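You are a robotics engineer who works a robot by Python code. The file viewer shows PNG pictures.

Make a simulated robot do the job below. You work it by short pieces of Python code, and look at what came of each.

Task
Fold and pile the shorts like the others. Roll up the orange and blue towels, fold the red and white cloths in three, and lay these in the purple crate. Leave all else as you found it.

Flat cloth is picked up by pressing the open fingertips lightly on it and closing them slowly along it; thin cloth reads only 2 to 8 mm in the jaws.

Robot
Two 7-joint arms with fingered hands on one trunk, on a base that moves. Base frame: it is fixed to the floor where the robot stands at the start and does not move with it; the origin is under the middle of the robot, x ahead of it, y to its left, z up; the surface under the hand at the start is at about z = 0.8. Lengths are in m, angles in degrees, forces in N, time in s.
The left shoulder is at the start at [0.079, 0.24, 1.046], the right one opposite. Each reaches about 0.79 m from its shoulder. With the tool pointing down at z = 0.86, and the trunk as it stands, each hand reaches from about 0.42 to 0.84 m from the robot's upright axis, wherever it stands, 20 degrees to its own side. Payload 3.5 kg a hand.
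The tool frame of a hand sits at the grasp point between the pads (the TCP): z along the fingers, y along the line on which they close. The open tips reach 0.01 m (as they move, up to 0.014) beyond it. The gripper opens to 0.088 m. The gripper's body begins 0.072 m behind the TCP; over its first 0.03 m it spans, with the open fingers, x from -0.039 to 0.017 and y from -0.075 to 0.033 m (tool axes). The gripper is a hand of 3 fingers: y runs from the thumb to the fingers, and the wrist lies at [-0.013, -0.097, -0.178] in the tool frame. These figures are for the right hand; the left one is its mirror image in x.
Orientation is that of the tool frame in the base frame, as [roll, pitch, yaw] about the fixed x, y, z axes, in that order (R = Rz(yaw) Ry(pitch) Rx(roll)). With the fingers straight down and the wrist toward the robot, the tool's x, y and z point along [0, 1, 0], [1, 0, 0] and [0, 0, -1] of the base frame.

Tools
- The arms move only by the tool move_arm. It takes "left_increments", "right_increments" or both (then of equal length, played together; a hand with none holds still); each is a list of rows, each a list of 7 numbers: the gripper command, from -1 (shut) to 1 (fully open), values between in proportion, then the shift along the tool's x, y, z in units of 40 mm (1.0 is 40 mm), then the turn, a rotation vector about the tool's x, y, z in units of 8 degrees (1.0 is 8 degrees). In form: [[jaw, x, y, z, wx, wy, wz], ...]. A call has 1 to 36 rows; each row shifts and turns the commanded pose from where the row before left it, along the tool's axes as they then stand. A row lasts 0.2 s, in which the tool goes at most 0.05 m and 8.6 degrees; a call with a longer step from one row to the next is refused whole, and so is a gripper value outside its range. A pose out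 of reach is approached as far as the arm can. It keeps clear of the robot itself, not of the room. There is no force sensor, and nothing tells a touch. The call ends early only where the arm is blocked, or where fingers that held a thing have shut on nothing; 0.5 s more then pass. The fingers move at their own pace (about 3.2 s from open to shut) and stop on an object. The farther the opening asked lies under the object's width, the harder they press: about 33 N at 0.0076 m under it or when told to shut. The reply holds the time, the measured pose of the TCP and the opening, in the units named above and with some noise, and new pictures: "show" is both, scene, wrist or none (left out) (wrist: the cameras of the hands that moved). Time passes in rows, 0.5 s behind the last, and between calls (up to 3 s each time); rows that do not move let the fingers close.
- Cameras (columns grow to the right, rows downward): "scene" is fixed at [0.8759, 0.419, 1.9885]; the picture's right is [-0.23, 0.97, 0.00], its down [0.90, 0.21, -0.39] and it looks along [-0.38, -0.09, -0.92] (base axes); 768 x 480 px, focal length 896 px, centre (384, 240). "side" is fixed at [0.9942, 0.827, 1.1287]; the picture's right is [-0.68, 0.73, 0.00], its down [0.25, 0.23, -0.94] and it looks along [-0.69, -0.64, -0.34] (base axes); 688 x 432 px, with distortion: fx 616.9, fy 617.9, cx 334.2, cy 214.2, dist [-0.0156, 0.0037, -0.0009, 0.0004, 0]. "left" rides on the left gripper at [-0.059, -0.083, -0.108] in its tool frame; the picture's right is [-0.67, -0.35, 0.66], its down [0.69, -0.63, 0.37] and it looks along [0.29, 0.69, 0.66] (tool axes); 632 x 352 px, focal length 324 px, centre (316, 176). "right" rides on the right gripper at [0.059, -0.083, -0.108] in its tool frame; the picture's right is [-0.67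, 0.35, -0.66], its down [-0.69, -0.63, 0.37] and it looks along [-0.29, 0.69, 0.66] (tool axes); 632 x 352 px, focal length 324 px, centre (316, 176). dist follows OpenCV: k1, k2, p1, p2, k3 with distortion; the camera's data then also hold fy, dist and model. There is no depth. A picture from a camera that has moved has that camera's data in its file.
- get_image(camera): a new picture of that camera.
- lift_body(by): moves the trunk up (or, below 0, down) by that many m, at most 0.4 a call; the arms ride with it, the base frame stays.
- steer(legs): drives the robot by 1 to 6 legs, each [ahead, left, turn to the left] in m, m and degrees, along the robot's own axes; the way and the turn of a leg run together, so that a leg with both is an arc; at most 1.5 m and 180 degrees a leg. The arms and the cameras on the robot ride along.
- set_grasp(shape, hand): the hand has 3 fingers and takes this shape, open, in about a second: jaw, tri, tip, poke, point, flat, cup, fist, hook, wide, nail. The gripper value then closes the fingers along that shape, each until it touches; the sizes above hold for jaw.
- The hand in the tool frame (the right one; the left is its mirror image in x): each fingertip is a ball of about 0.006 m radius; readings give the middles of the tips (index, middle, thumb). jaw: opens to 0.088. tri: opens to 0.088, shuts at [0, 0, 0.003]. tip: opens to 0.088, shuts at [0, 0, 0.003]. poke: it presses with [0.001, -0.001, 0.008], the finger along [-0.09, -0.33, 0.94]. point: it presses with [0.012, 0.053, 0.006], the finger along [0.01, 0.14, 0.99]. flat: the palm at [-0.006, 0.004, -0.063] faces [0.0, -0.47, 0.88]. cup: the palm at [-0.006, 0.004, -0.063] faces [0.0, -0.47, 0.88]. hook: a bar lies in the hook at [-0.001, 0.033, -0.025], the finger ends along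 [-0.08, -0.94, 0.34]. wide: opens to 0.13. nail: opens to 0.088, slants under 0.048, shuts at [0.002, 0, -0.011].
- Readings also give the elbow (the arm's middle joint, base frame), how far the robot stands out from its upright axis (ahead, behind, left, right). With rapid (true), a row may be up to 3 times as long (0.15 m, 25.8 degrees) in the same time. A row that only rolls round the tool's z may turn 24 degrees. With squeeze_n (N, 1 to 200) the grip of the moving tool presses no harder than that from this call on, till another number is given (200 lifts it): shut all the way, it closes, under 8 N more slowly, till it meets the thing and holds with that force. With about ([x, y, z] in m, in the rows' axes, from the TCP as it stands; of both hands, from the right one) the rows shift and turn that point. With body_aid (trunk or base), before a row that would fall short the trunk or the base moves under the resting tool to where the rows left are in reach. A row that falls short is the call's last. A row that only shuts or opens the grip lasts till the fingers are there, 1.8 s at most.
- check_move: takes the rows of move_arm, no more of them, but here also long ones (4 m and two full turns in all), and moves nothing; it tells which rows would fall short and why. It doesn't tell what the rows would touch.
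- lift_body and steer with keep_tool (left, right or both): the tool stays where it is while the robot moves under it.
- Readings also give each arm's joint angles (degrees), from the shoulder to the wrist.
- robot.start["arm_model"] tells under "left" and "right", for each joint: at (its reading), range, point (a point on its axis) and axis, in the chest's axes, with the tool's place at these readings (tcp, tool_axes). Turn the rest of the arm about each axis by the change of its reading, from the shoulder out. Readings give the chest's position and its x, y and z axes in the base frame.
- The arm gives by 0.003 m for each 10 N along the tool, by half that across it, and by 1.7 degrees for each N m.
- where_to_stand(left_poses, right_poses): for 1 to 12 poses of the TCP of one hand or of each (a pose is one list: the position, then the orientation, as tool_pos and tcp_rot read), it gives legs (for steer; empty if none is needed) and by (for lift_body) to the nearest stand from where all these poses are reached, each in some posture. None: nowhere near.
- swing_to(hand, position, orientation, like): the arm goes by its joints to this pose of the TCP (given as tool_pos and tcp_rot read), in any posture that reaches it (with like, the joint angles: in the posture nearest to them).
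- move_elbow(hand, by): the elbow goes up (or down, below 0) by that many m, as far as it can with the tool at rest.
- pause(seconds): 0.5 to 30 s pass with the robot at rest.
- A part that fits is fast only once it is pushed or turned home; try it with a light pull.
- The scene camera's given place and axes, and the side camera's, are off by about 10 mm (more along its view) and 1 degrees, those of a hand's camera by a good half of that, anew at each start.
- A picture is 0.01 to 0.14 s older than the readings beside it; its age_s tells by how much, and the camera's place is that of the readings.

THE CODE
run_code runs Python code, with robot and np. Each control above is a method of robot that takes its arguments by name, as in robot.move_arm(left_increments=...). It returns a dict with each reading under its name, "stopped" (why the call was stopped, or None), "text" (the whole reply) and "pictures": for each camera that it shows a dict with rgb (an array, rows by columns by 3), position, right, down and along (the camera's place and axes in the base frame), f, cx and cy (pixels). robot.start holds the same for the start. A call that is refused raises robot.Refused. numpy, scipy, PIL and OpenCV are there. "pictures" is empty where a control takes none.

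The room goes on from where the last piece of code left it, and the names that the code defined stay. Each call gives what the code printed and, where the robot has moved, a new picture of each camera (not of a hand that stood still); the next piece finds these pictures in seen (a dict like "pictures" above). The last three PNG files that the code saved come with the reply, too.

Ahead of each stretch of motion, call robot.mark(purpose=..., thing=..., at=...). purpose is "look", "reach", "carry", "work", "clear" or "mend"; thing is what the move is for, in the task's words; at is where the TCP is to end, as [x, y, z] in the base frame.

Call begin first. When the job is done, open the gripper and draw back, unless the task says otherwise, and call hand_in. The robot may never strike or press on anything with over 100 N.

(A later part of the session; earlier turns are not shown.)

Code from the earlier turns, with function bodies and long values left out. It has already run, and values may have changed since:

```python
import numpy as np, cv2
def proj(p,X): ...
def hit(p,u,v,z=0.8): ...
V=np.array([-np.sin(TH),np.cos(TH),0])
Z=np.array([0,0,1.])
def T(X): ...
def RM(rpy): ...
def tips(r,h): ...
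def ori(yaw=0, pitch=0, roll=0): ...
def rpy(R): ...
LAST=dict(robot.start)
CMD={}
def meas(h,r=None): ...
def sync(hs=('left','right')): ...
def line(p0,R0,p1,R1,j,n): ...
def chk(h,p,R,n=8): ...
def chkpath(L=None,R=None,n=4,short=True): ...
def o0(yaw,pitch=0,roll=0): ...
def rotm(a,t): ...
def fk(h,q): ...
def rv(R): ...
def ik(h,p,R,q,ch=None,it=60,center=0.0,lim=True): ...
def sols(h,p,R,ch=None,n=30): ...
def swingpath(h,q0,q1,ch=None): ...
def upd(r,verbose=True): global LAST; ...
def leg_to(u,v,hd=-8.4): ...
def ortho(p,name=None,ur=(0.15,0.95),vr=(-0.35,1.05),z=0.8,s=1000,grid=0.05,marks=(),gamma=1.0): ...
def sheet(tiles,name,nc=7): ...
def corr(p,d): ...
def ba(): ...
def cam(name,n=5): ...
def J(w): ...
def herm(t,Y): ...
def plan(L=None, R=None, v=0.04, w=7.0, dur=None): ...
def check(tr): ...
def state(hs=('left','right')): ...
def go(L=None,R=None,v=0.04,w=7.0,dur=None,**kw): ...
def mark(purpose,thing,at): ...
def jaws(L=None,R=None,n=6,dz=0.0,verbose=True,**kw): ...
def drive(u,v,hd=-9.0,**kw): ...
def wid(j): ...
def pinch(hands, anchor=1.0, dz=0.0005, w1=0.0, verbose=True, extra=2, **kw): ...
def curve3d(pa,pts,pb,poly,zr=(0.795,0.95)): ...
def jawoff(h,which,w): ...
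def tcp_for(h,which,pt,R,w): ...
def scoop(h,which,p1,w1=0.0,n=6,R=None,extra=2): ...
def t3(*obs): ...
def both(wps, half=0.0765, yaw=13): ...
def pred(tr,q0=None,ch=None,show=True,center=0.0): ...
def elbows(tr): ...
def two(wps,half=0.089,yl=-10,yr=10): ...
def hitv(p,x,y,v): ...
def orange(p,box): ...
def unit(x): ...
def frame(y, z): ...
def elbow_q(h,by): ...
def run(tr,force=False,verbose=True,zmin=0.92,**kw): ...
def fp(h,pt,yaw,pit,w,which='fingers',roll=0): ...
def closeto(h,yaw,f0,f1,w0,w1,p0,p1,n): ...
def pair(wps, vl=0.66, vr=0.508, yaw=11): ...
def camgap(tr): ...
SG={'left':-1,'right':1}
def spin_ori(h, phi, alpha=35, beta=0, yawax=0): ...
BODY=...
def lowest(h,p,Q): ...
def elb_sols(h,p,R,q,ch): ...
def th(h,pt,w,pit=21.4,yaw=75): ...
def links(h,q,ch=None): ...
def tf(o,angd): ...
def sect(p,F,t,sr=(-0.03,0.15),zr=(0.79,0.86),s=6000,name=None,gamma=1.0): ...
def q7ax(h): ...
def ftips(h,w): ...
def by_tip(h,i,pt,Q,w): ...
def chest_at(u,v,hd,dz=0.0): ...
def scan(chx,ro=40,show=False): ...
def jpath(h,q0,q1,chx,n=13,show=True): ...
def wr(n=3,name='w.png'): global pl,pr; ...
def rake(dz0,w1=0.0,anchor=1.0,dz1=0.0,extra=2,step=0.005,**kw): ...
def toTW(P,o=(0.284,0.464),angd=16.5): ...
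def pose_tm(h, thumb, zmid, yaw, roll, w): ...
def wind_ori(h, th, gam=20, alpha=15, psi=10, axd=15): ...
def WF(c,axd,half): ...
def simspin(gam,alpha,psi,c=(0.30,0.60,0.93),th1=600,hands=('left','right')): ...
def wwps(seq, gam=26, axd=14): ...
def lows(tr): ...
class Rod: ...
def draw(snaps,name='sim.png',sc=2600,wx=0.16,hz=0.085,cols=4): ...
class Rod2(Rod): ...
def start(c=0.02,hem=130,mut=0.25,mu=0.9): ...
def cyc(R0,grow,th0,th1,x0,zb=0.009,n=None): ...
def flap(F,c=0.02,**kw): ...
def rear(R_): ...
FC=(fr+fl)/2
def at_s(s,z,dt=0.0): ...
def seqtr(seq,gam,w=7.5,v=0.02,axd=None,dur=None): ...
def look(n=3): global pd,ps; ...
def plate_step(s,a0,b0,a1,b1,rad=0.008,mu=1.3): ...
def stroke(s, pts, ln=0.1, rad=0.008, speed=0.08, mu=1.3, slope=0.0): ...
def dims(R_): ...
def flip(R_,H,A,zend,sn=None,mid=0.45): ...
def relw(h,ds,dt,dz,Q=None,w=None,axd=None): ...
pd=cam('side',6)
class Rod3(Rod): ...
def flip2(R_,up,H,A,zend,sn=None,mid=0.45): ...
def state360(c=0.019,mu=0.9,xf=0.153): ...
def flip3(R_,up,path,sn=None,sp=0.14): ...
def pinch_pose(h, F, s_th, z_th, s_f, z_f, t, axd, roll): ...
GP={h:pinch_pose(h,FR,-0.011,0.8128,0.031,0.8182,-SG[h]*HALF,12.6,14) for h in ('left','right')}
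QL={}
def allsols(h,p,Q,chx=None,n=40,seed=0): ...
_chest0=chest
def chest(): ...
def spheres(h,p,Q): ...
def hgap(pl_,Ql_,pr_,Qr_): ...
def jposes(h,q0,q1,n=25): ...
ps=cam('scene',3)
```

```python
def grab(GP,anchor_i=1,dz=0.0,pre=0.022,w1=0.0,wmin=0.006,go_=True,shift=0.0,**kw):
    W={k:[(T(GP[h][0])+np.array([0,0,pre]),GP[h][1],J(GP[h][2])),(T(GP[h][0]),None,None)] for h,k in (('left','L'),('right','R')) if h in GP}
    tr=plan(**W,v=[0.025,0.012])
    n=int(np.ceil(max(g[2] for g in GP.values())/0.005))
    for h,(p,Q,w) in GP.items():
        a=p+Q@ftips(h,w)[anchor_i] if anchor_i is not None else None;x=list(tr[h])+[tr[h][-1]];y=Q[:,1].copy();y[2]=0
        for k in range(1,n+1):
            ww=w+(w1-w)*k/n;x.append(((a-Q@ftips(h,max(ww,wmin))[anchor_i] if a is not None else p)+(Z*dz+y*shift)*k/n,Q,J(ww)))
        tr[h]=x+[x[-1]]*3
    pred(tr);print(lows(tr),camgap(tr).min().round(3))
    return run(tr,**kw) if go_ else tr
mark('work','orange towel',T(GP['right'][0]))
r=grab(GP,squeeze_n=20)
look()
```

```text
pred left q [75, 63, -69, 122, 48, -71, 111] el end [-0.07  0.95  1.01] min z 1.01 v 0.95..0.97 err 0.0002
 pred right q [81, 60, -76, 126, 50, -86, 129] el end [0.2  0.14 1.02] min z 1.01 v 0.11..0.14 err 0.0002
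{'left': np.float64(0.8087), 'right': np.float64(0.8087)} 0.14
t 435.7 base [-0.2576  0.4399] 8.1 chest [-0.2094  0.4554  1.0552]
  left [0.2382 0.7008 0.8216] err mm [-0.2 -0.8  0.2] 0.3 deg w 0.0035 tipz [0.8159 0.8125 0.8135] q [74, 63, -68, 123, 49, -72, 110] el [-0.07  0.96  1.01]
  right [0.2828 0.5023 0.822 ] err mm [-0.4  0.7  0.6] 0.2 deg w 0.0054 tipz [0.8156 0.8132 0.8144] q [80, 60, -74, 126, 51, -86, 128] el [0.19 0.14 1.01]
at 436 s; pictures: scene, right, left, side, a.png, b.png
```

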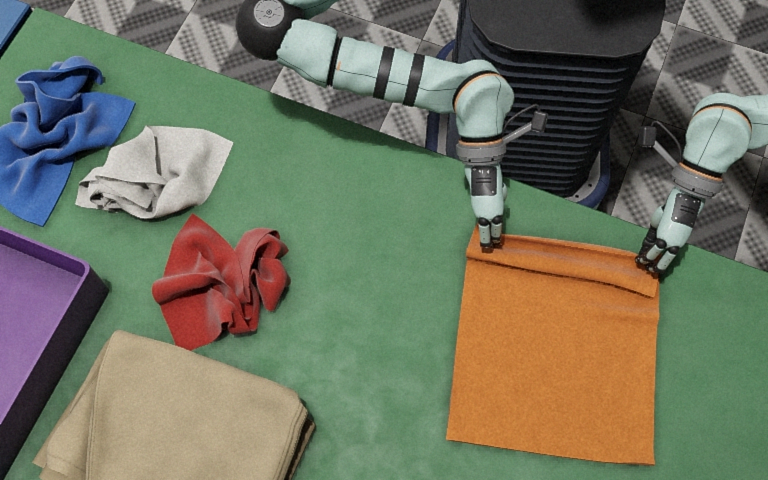

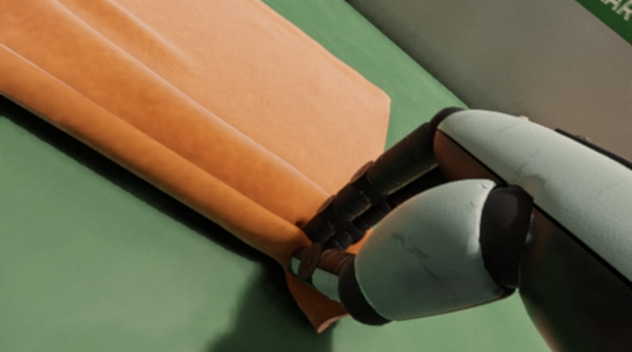

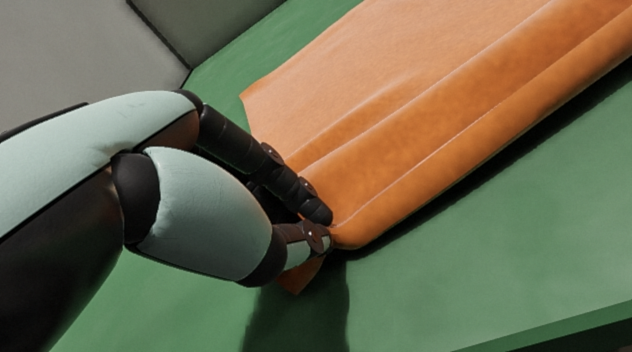

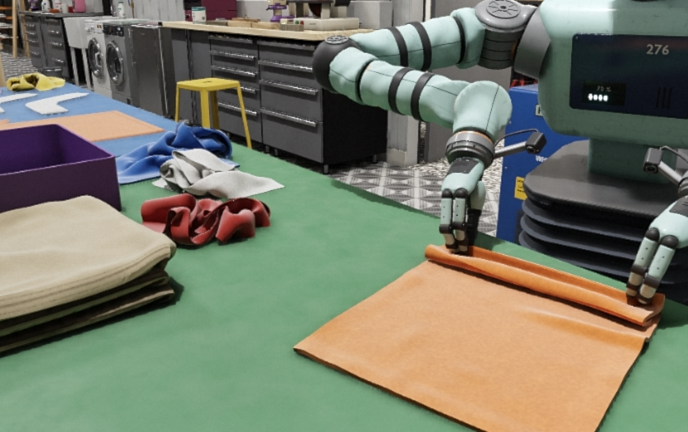

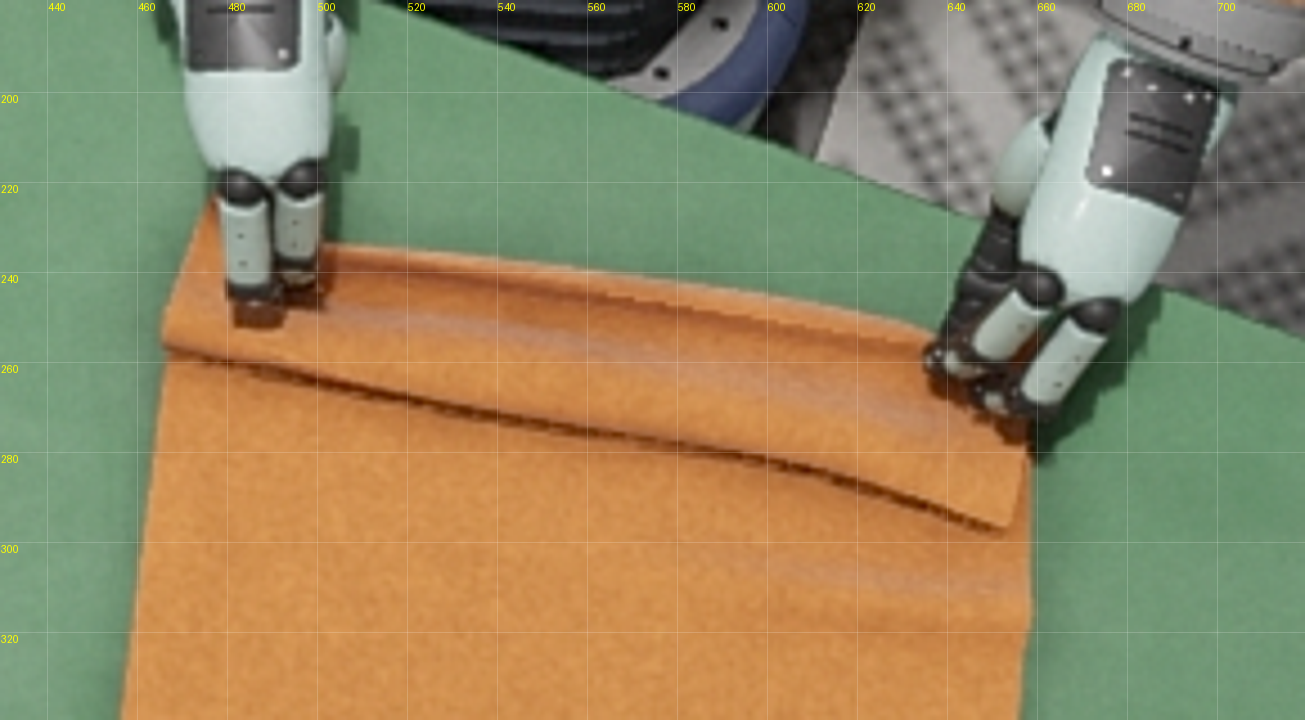

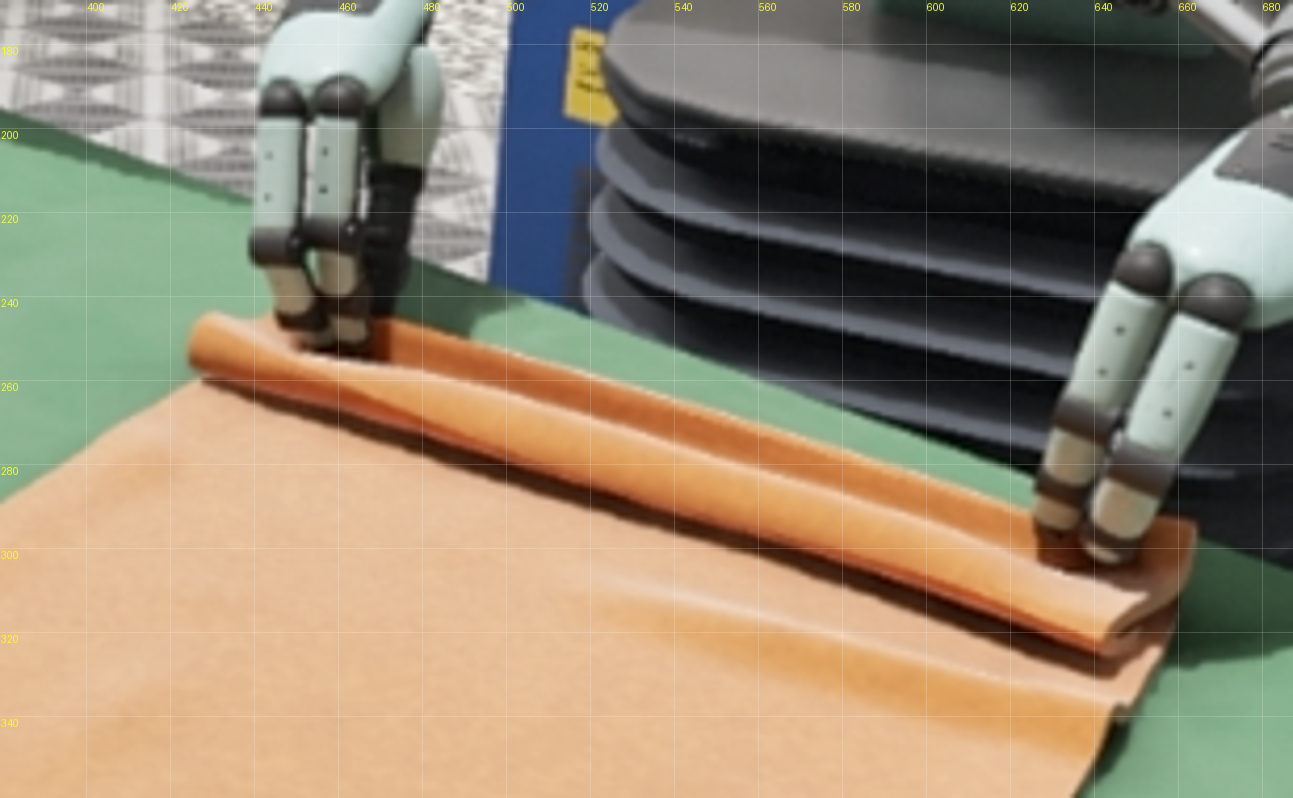

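```python
def arc(path,axd,roll=14,spread=0.0015,v=0.016,w=7.0):
    # path rows: (ds, z, pitch[, jaw width[, extra ds for the right hand]]) from the present centre of the hands
    pl_,pr_=T(CMD['left'][0]),T(CMD['right'][0]);F=tf((pl_+pr_)/2,axd);o=(pl_+pr_)[:2]/2
    W={}
    for h,k,p0 in (('left','L',pl_),('right','R',pr_)):
        s0,t0,_=toTW(p0,o,axd);W[k]=[]
        for i,a in enumerate(path):
            f=(i+1)/len(path);W[k].append((F(s0*(1-f)+a[0],t0-SG[h]*spread,a[1]),ori(axd,a[2],SG[h]*roll),J(a[3]) if len(a)>3 and a[3] is not None else None))
    return plan(**W,v=v,w=w)
tr=arc([(0.004,0.845,6),(0.026,0.856,-6),(0.058,0.846,-22),(0.076,0.826,-35)],13.0,roll=17)
pred(tr);print(len(tr['left']),lows(tr),camgap(tr).min(),min(hgap(*a[:2],*b[:2]) for a,b in zip(tr['left'],tr['right'])))
mark('work','orange towel',T(tr['right'][-1][0]))
r=run(tr)
look()
```

```text
pred left q [94, 41, -73, 59, 125, -90, 68] el end [0.04 0.86 1.04] min z 1.01 v 0.86..0.96 err 0.0001
 pred right q [93, 45, -73, 68, 121, -87, 80] el end [0.22 0.23 1.04] min z 1.02 v 0.13..0.23 err 0.0001
9 {'left': np.float64(0.8104), 'right': np.float64(0.8104)} 0.14539151623210392 0.08939151623210392
t 438.0 base [-0.2576  0.4399] 8.1 chest [-0.2087  0.4555  1.056 ]
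  left [0.3119 0.7189 0.8268] err mm [ 0.5 -1.2  0.8] 0.6 deg w 0.0006 tipz [0.8252 0.8087 0.8191] q [94, 41, -72, 59, 125, -91, 69] el [0.03 0.86 1.04]
  right [0.3572 0.5176 0.8266] err mm [-1.   0.2  0.6] 0.2 deg w 0.0038 tipz [0.8159 0.8131 0.8229] q [93, 46, -73, 70, 121, -88, 81] el [0.22 0.22 1.04]
at 438 s; pictures: scene, right, left, side, a.png, b.png
```

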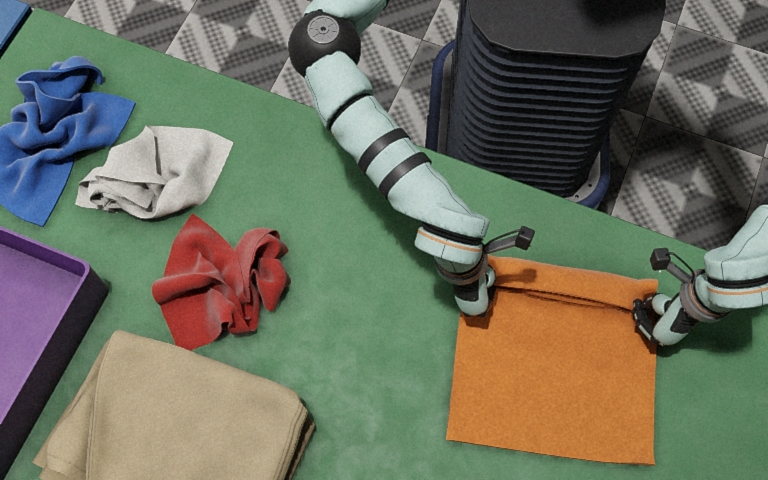

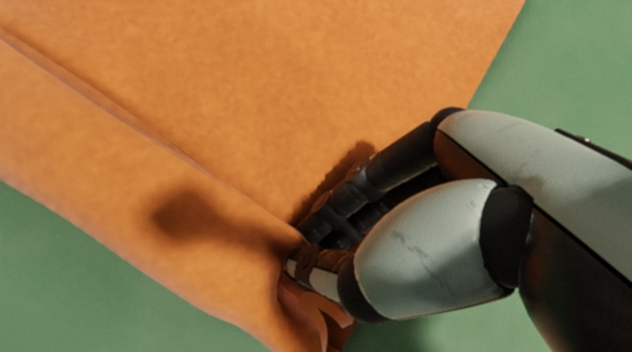

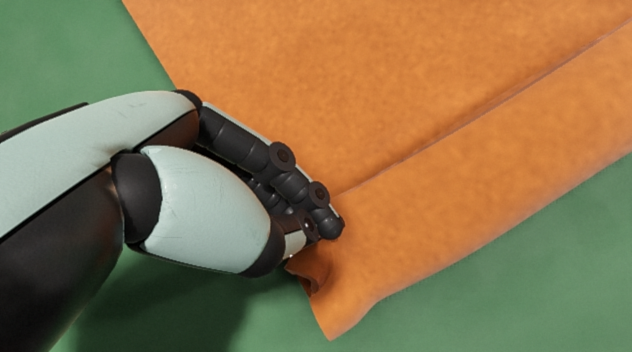

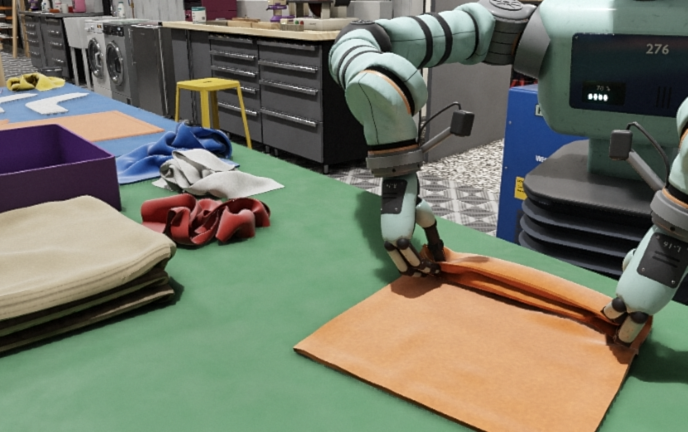

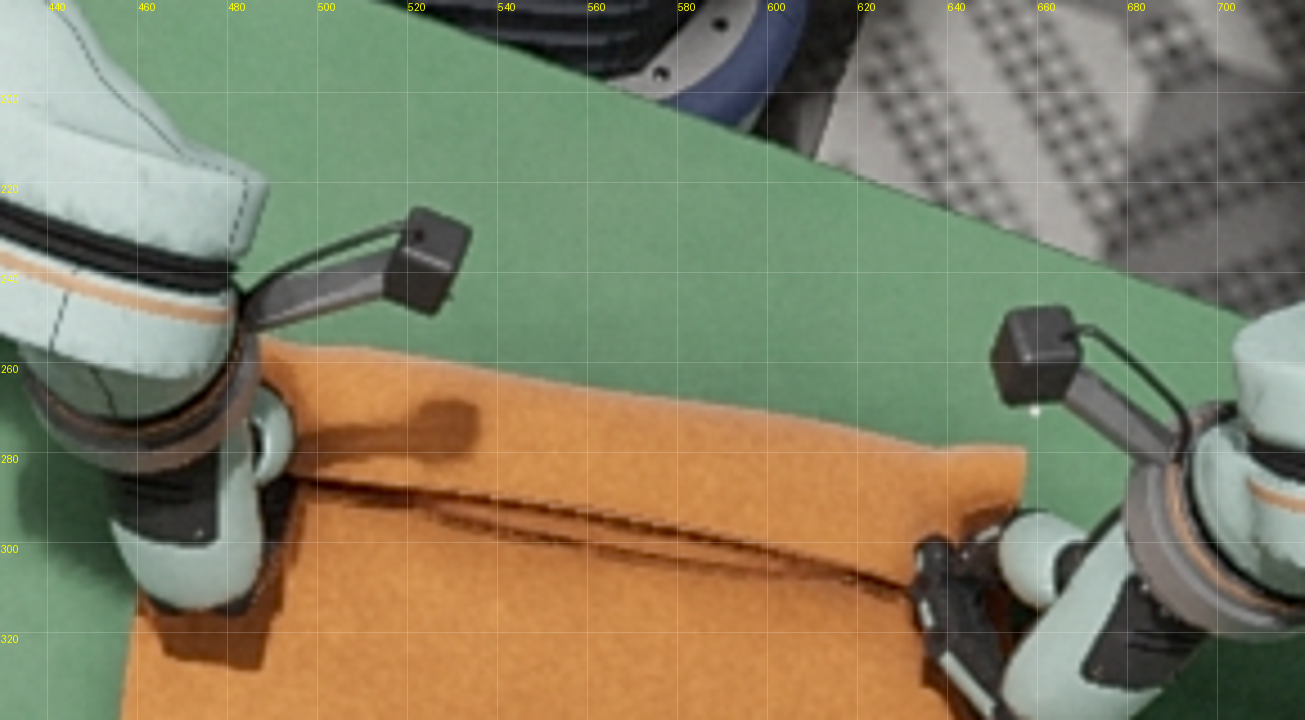

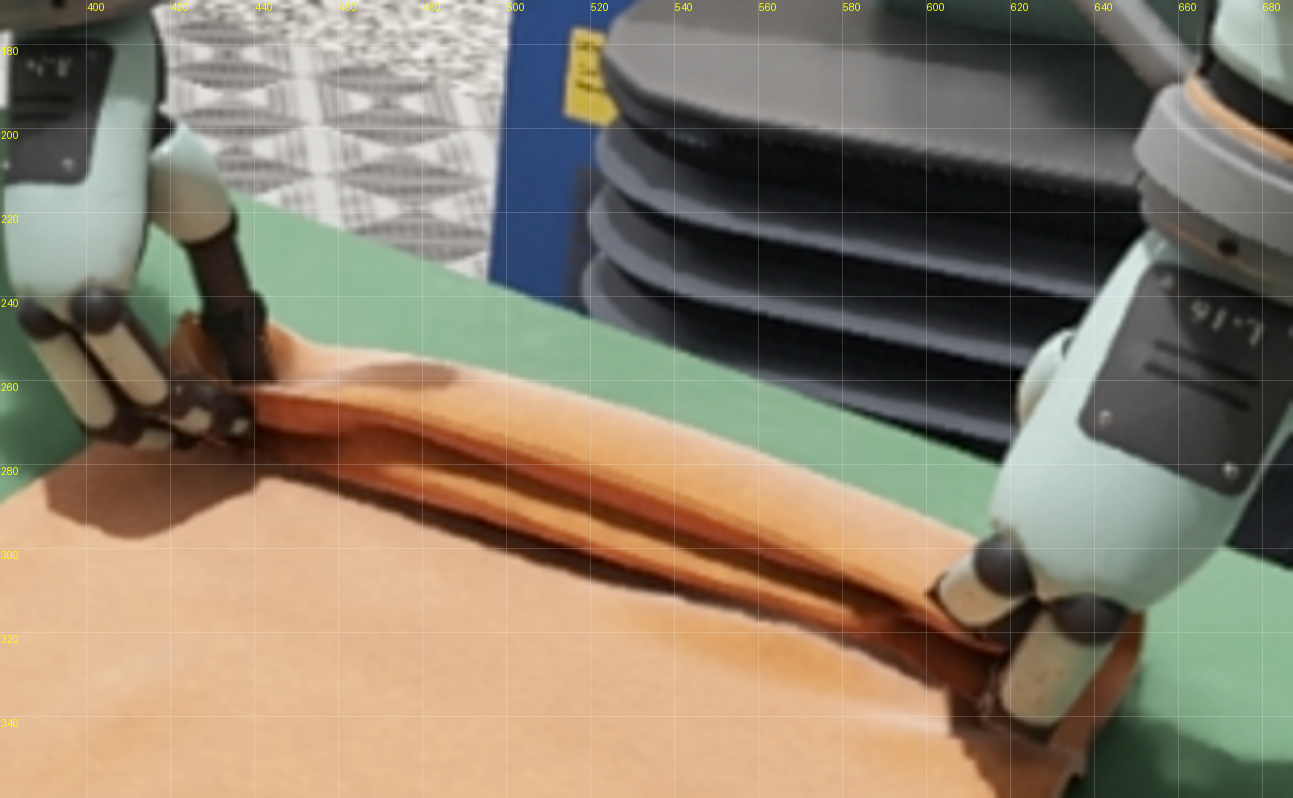

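```python
print([ (meas(h)[1].T@(tips(LAST,h)-meas(h)[0]).T).T.round(4).tolist() for h in ('left','right')])
tr=arc([(-0.018,0.855,-38),(-0.045,0.878,-42)],13.0,roll=17,spread=-0.0005)
pred(tr)
mark('mend','orange towel',T(tr['right'][-1][0]))
r=run(tr)
look();wr()
```

```text
[[[-0.0061, -0.0039, -0.0008], [0.0089, 0.0105, 0.005], [0.0023, 0.0032, -0.0009]], [[0.0027, 0.0068, 0.0018], [-0.0095, 0.0061, 0.0022], [0.0013, -0.0067, 0.0024]]]
 pred left q [98, 47, -74, 69, 136, -100, 80] el end [0.02 0.88 1.07] min z 1.04 v 0.86..0.88 err 0.0001
 pred right q [97, 50, -74, 77, 133, -96, 90] el end [0.22 0.21 1.07] min z 1.04 v 0.21..0.23 err 0.0001
t 439.7 base [-0.2576  0.4399] 8.1 chest [-0.2083  0.4556  1.0559]
  left [0.2679 0.7086 0.8774] err mm [ 0.2 -0.8 -0.6] 0.2 deg w 0.0006 tipz [0.8759 0.8589 0.8694] q [98, 48, -74, 70, 136, -100, 81] el [0.02 0.88 1.07]
  right [0.3141 0.5078 0.8779] err mm [-0.2  0.1 -0.1] 0.4 deg w 0.0032 tipz [0.8654 0.8648 0.8753] q [97, 51, -73, 79, 133, -96, 91] el [0.21 0.21 1.08]
at 440 s; pictures: scene, right, left, side, a.png, b.png, w.png
```

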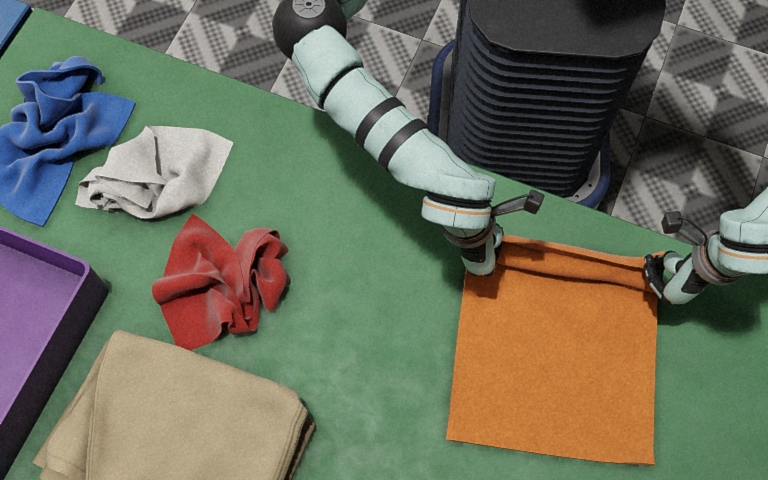

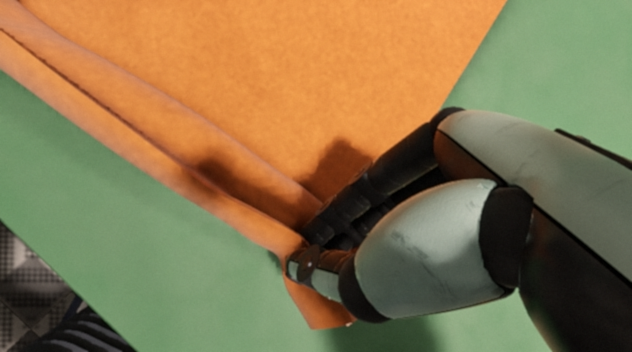

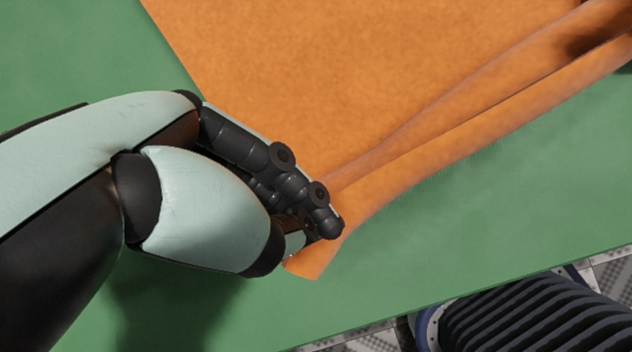

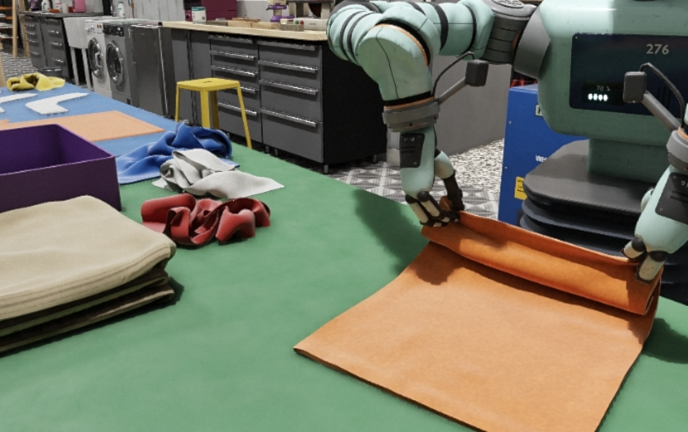

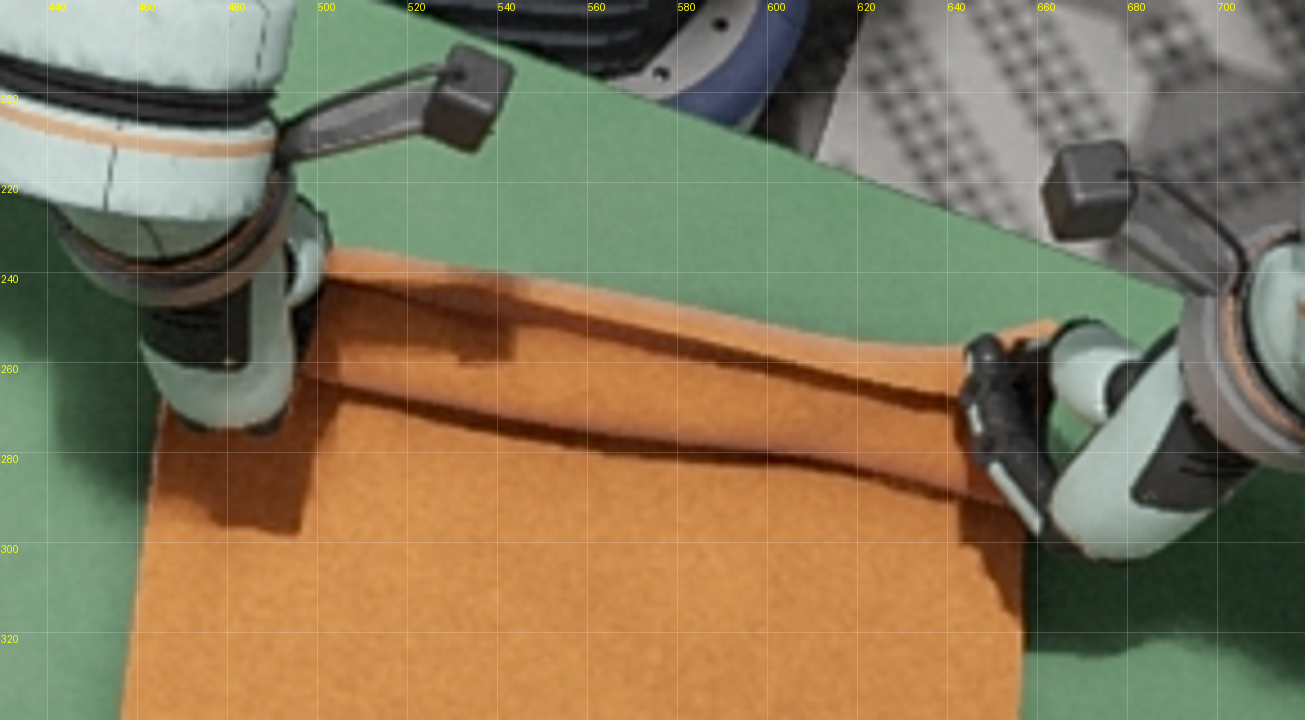

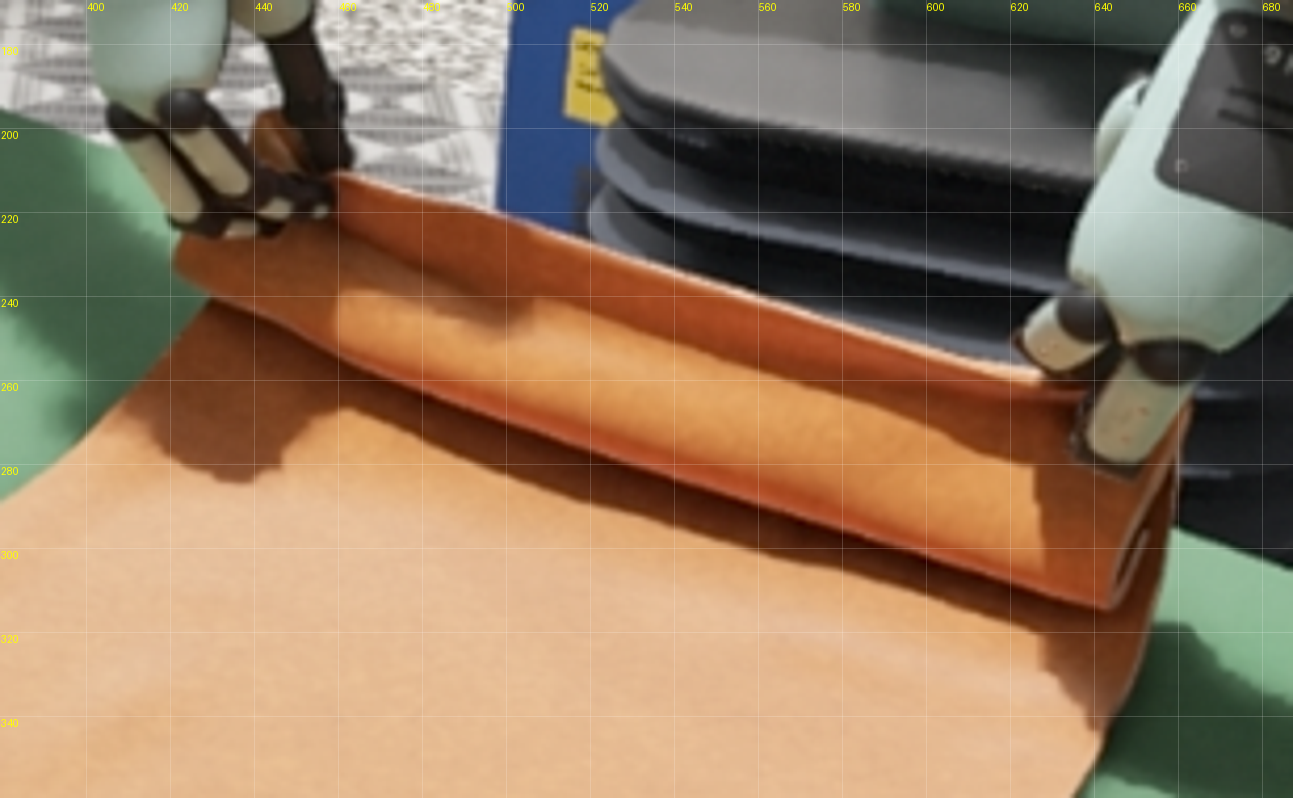

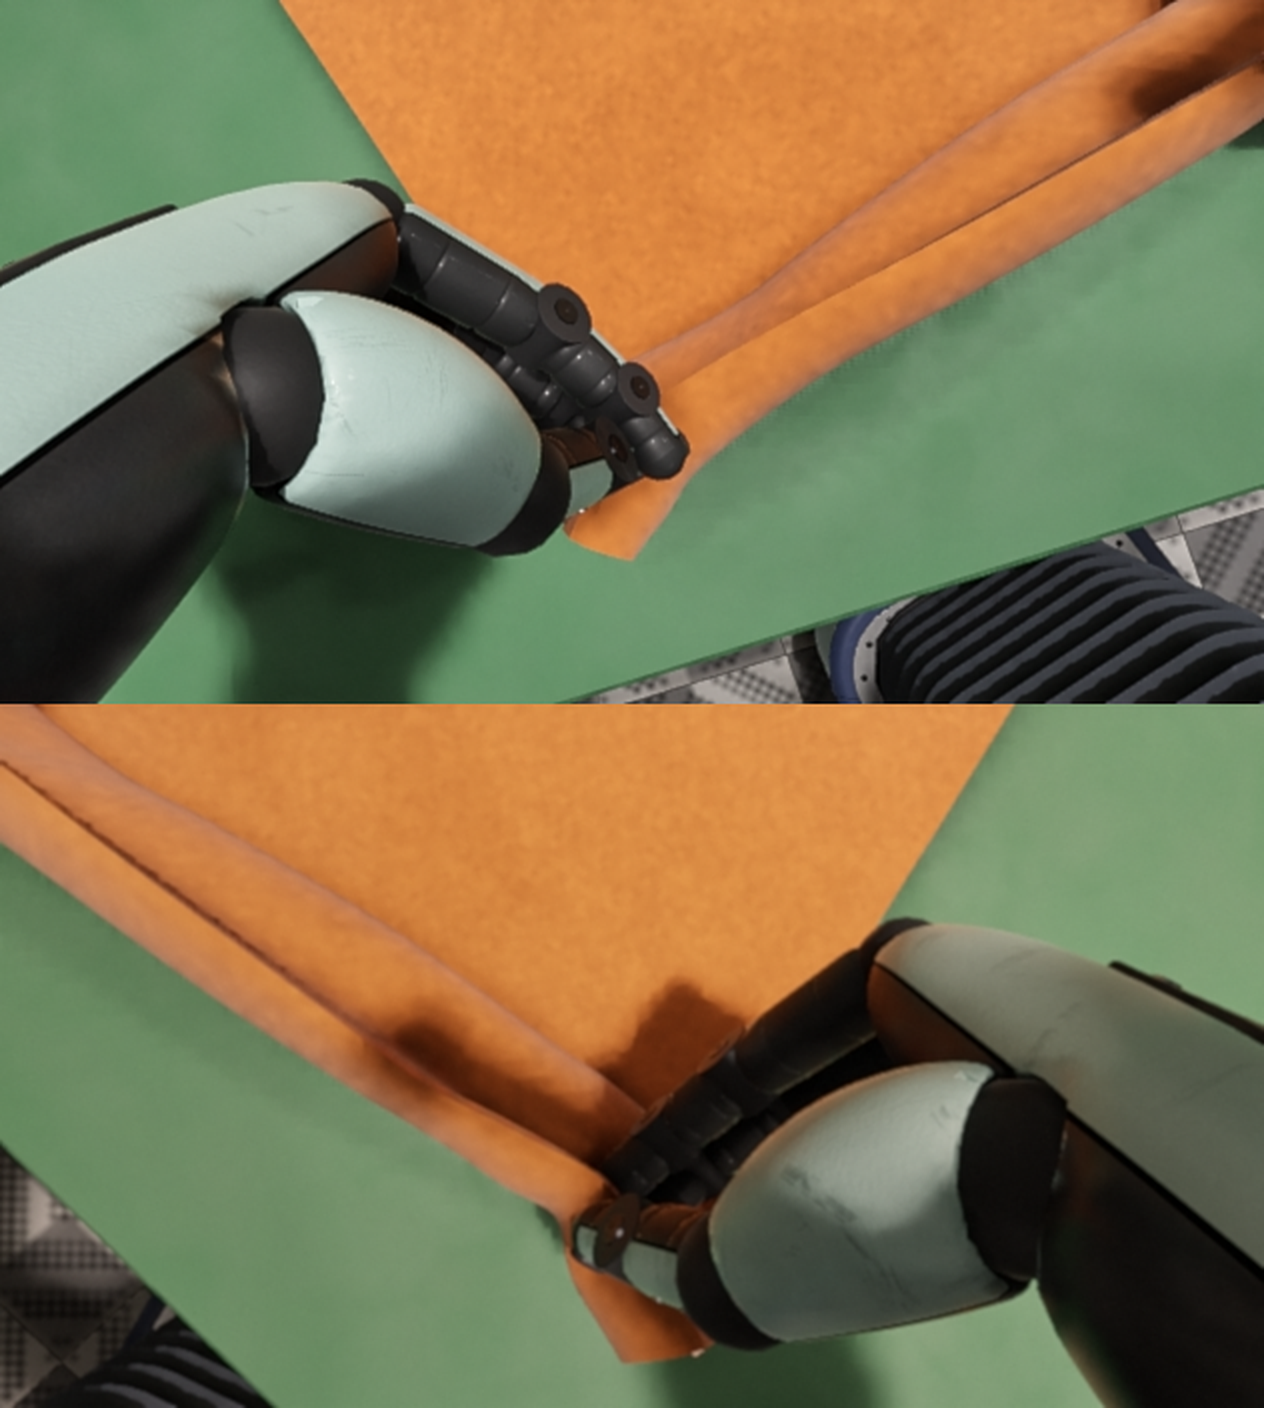

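```python
o=(T(CMD['left'][0])+T(CMD['right'][0]))[:2]/2
def cv(pa,pts,pb,poly,o,axd,zr=(0.80,0.90)):
    poly=np.array(poly,float);P=np.concatenate([np.linspace(a,b,60) for a,b in zip(poly[:-1],poly[1:])])
    for x,y in pts:
        zs=np.arange(zr[0],zr[1],0.0005);X=np.array([hit(pa,x,y,z) for z in zs]);uv=proj(pb,X);d=np.linalg.norm(uv[:,None]-P[None],axis=2).min(1);k=d.argmin();print(toTW(T(X[k]),o,axd),round(d[k],1))
cv(ps,[(505,264),(540,273),(580,278),(620,281),(645,289)],pd,[(421,233),(460,255),(500,269),(560,286),(600,300),(642,312)],o,13)
print('ridge');cv(ps,[(510,238),(560,247),(620,259)],pd,[(458,211),(500,221),(560,241),(600,254),(625,259)],o,13)
print(toTW(FC,o,13))
```

```text
[ 0.0145 -0.0851  0.829 ] 0.2
[ 0.0202 -0.036   0.8285] 0.2
[0.0182 0.0195 0.826 ] 0.5
[0.0116 0.0757 0.8195] 0.3
[0.0196 0.1095 0.823 ] 0.1
ridge
[-0.0048 -0.0862  0.8765] 0.2
[-0.0033 -0.0183  0.873 ] 0.3
[-0.0014  0.0639  0.8655] 0.1
[ 2.603e-01 -1.000e-04  8.050e-01]
at 440 s; pictures: none, as the robot has not moved
```

```python
tr=arc([(-0.004,0.866,-46),(-0.002,0.857,-50),(0.016,0.856,-54),(0.040,0.849,-56)],13.0,roll=17,spread=0.0003,v=0.011)
pred(tr);print(lows(tr),camgap(tr).min())
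mark('work','orange towel',T(tr['right'][-1][0]))
r=run(tr)
look()
```

```text
pred left q [102, 16, -79, 5, 156, -127, 64] el end [0.08 0.73 1.04] min z 1.04 v 0.73..0.88 err 0.0120
 pred right q [98, 30, -76, 33, 150, -117, 79] el end [0.21 0.31 1.04] min z 1.04 v 0.21..0.31 err 0.0001
{'left': np.float64(0.8259), 'right': np.float64(0.8259)} 0.15611179066910336
NOT RUN: left hand would fall short: row 6, 7 (row 6: the arm is stretched; short by 0.008 m and 1.0 degrees; the last pose is in reach with the trunk moved by -0.05 m; with body_aid the robot looks for a place from which the rows are in reach)
at 440 s; pictures: scene, side, a.png, b.png
```

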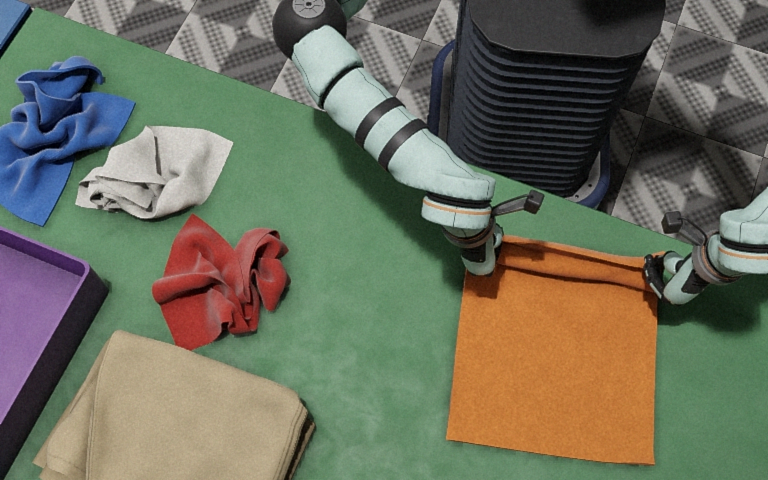

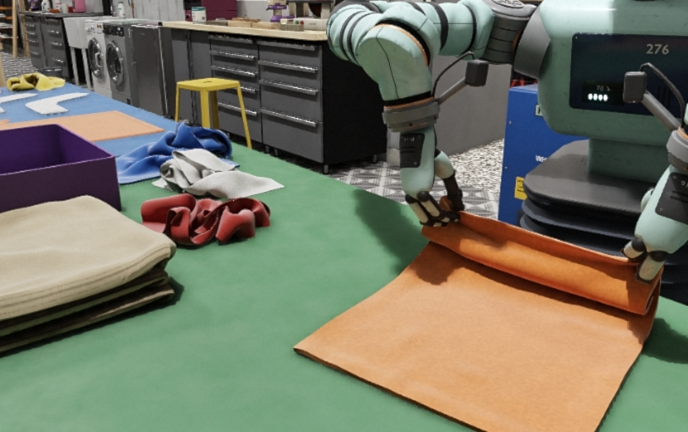

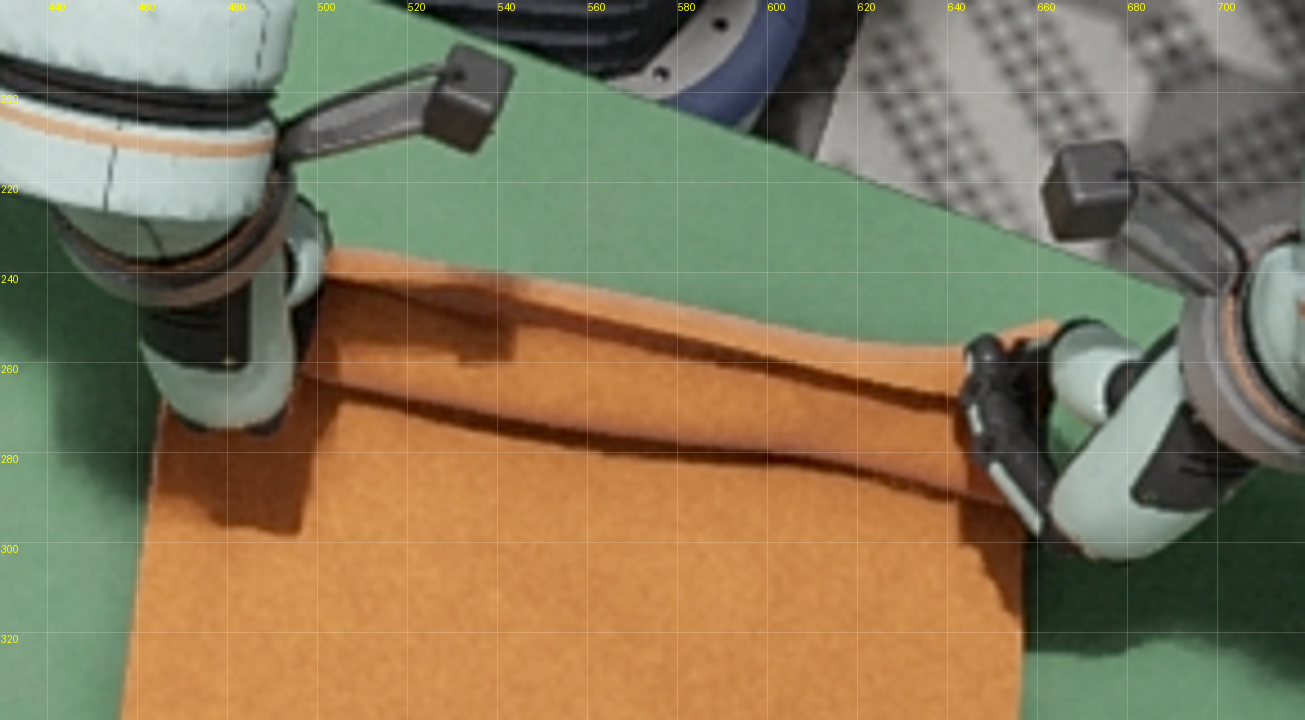

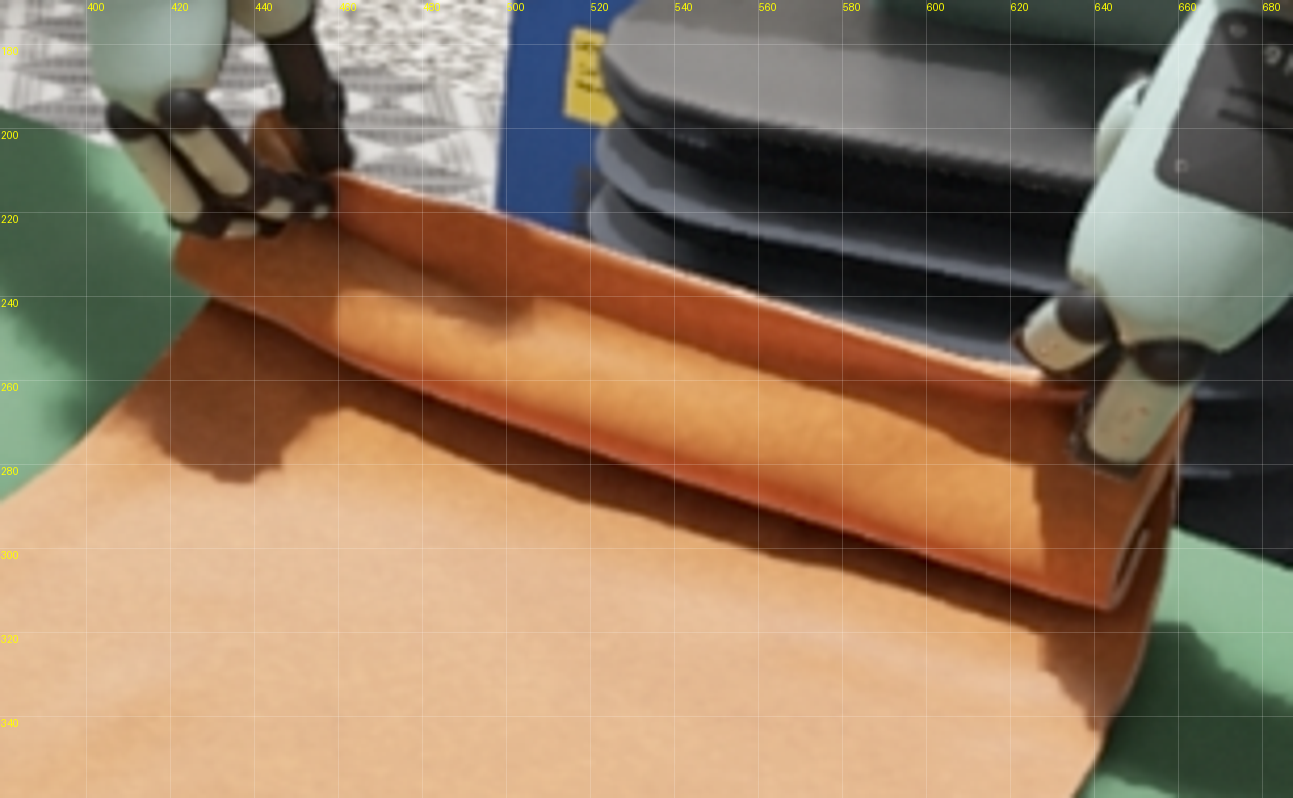

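```python
tr=arc([(-0.004,0.866,-44),(-0.002,0.857,-44),(0.016,0.856,-44),(0.040,0.849,-43)],13.0,roll=17,spread=0.0003,v=0.011)
pred(tr);print(lows(tr),camgap(tr).min())
mark('work','orange towel',T(tr['right'][-1][0]))
r=run(tr)
look()
```

```text
pred left q [97, 37, -73, 48, 136, -103, 70] el end [0.05 0.84 1.05] min z 1.05 v 0.84..0.88 err 0.0002
 pred right q [96, 42, -73, 60, 133, -98, 81] el end [0.22 0.25 1.05] min z 1.05 v 0.21..0.25 err 0.0002
{'left': np.float64(0.8304), 'right': np.float64(0.8304)} 0.1561117906691034
t 442.1 base [-0.2576  0.4399] 8.1 chest [-0.2081  0.4555  1.0559]
  left [0.3075 0.7182 0.8488] err mm [ 0.9 -0.6 -0.2] 0.4 deg w 0.0006 tipz [0.8473 0.8302 0.8407] q [97, 37, -73, 48, 136, -104, 71] el [0.05 0.84 1.05]
  right [0.3532 0.5162 0.849 ] err mm [-0.1 -0.3 -0. ] 0.2 deg w 0.0029 tipz [0.8364 0.8355 0.8465] q [96, 43, -73, 61, 133, -98, 82] el [0.22 0.24 1.05]
at 442 s; pictures: scene, right, left, side, a.png, b.png
```

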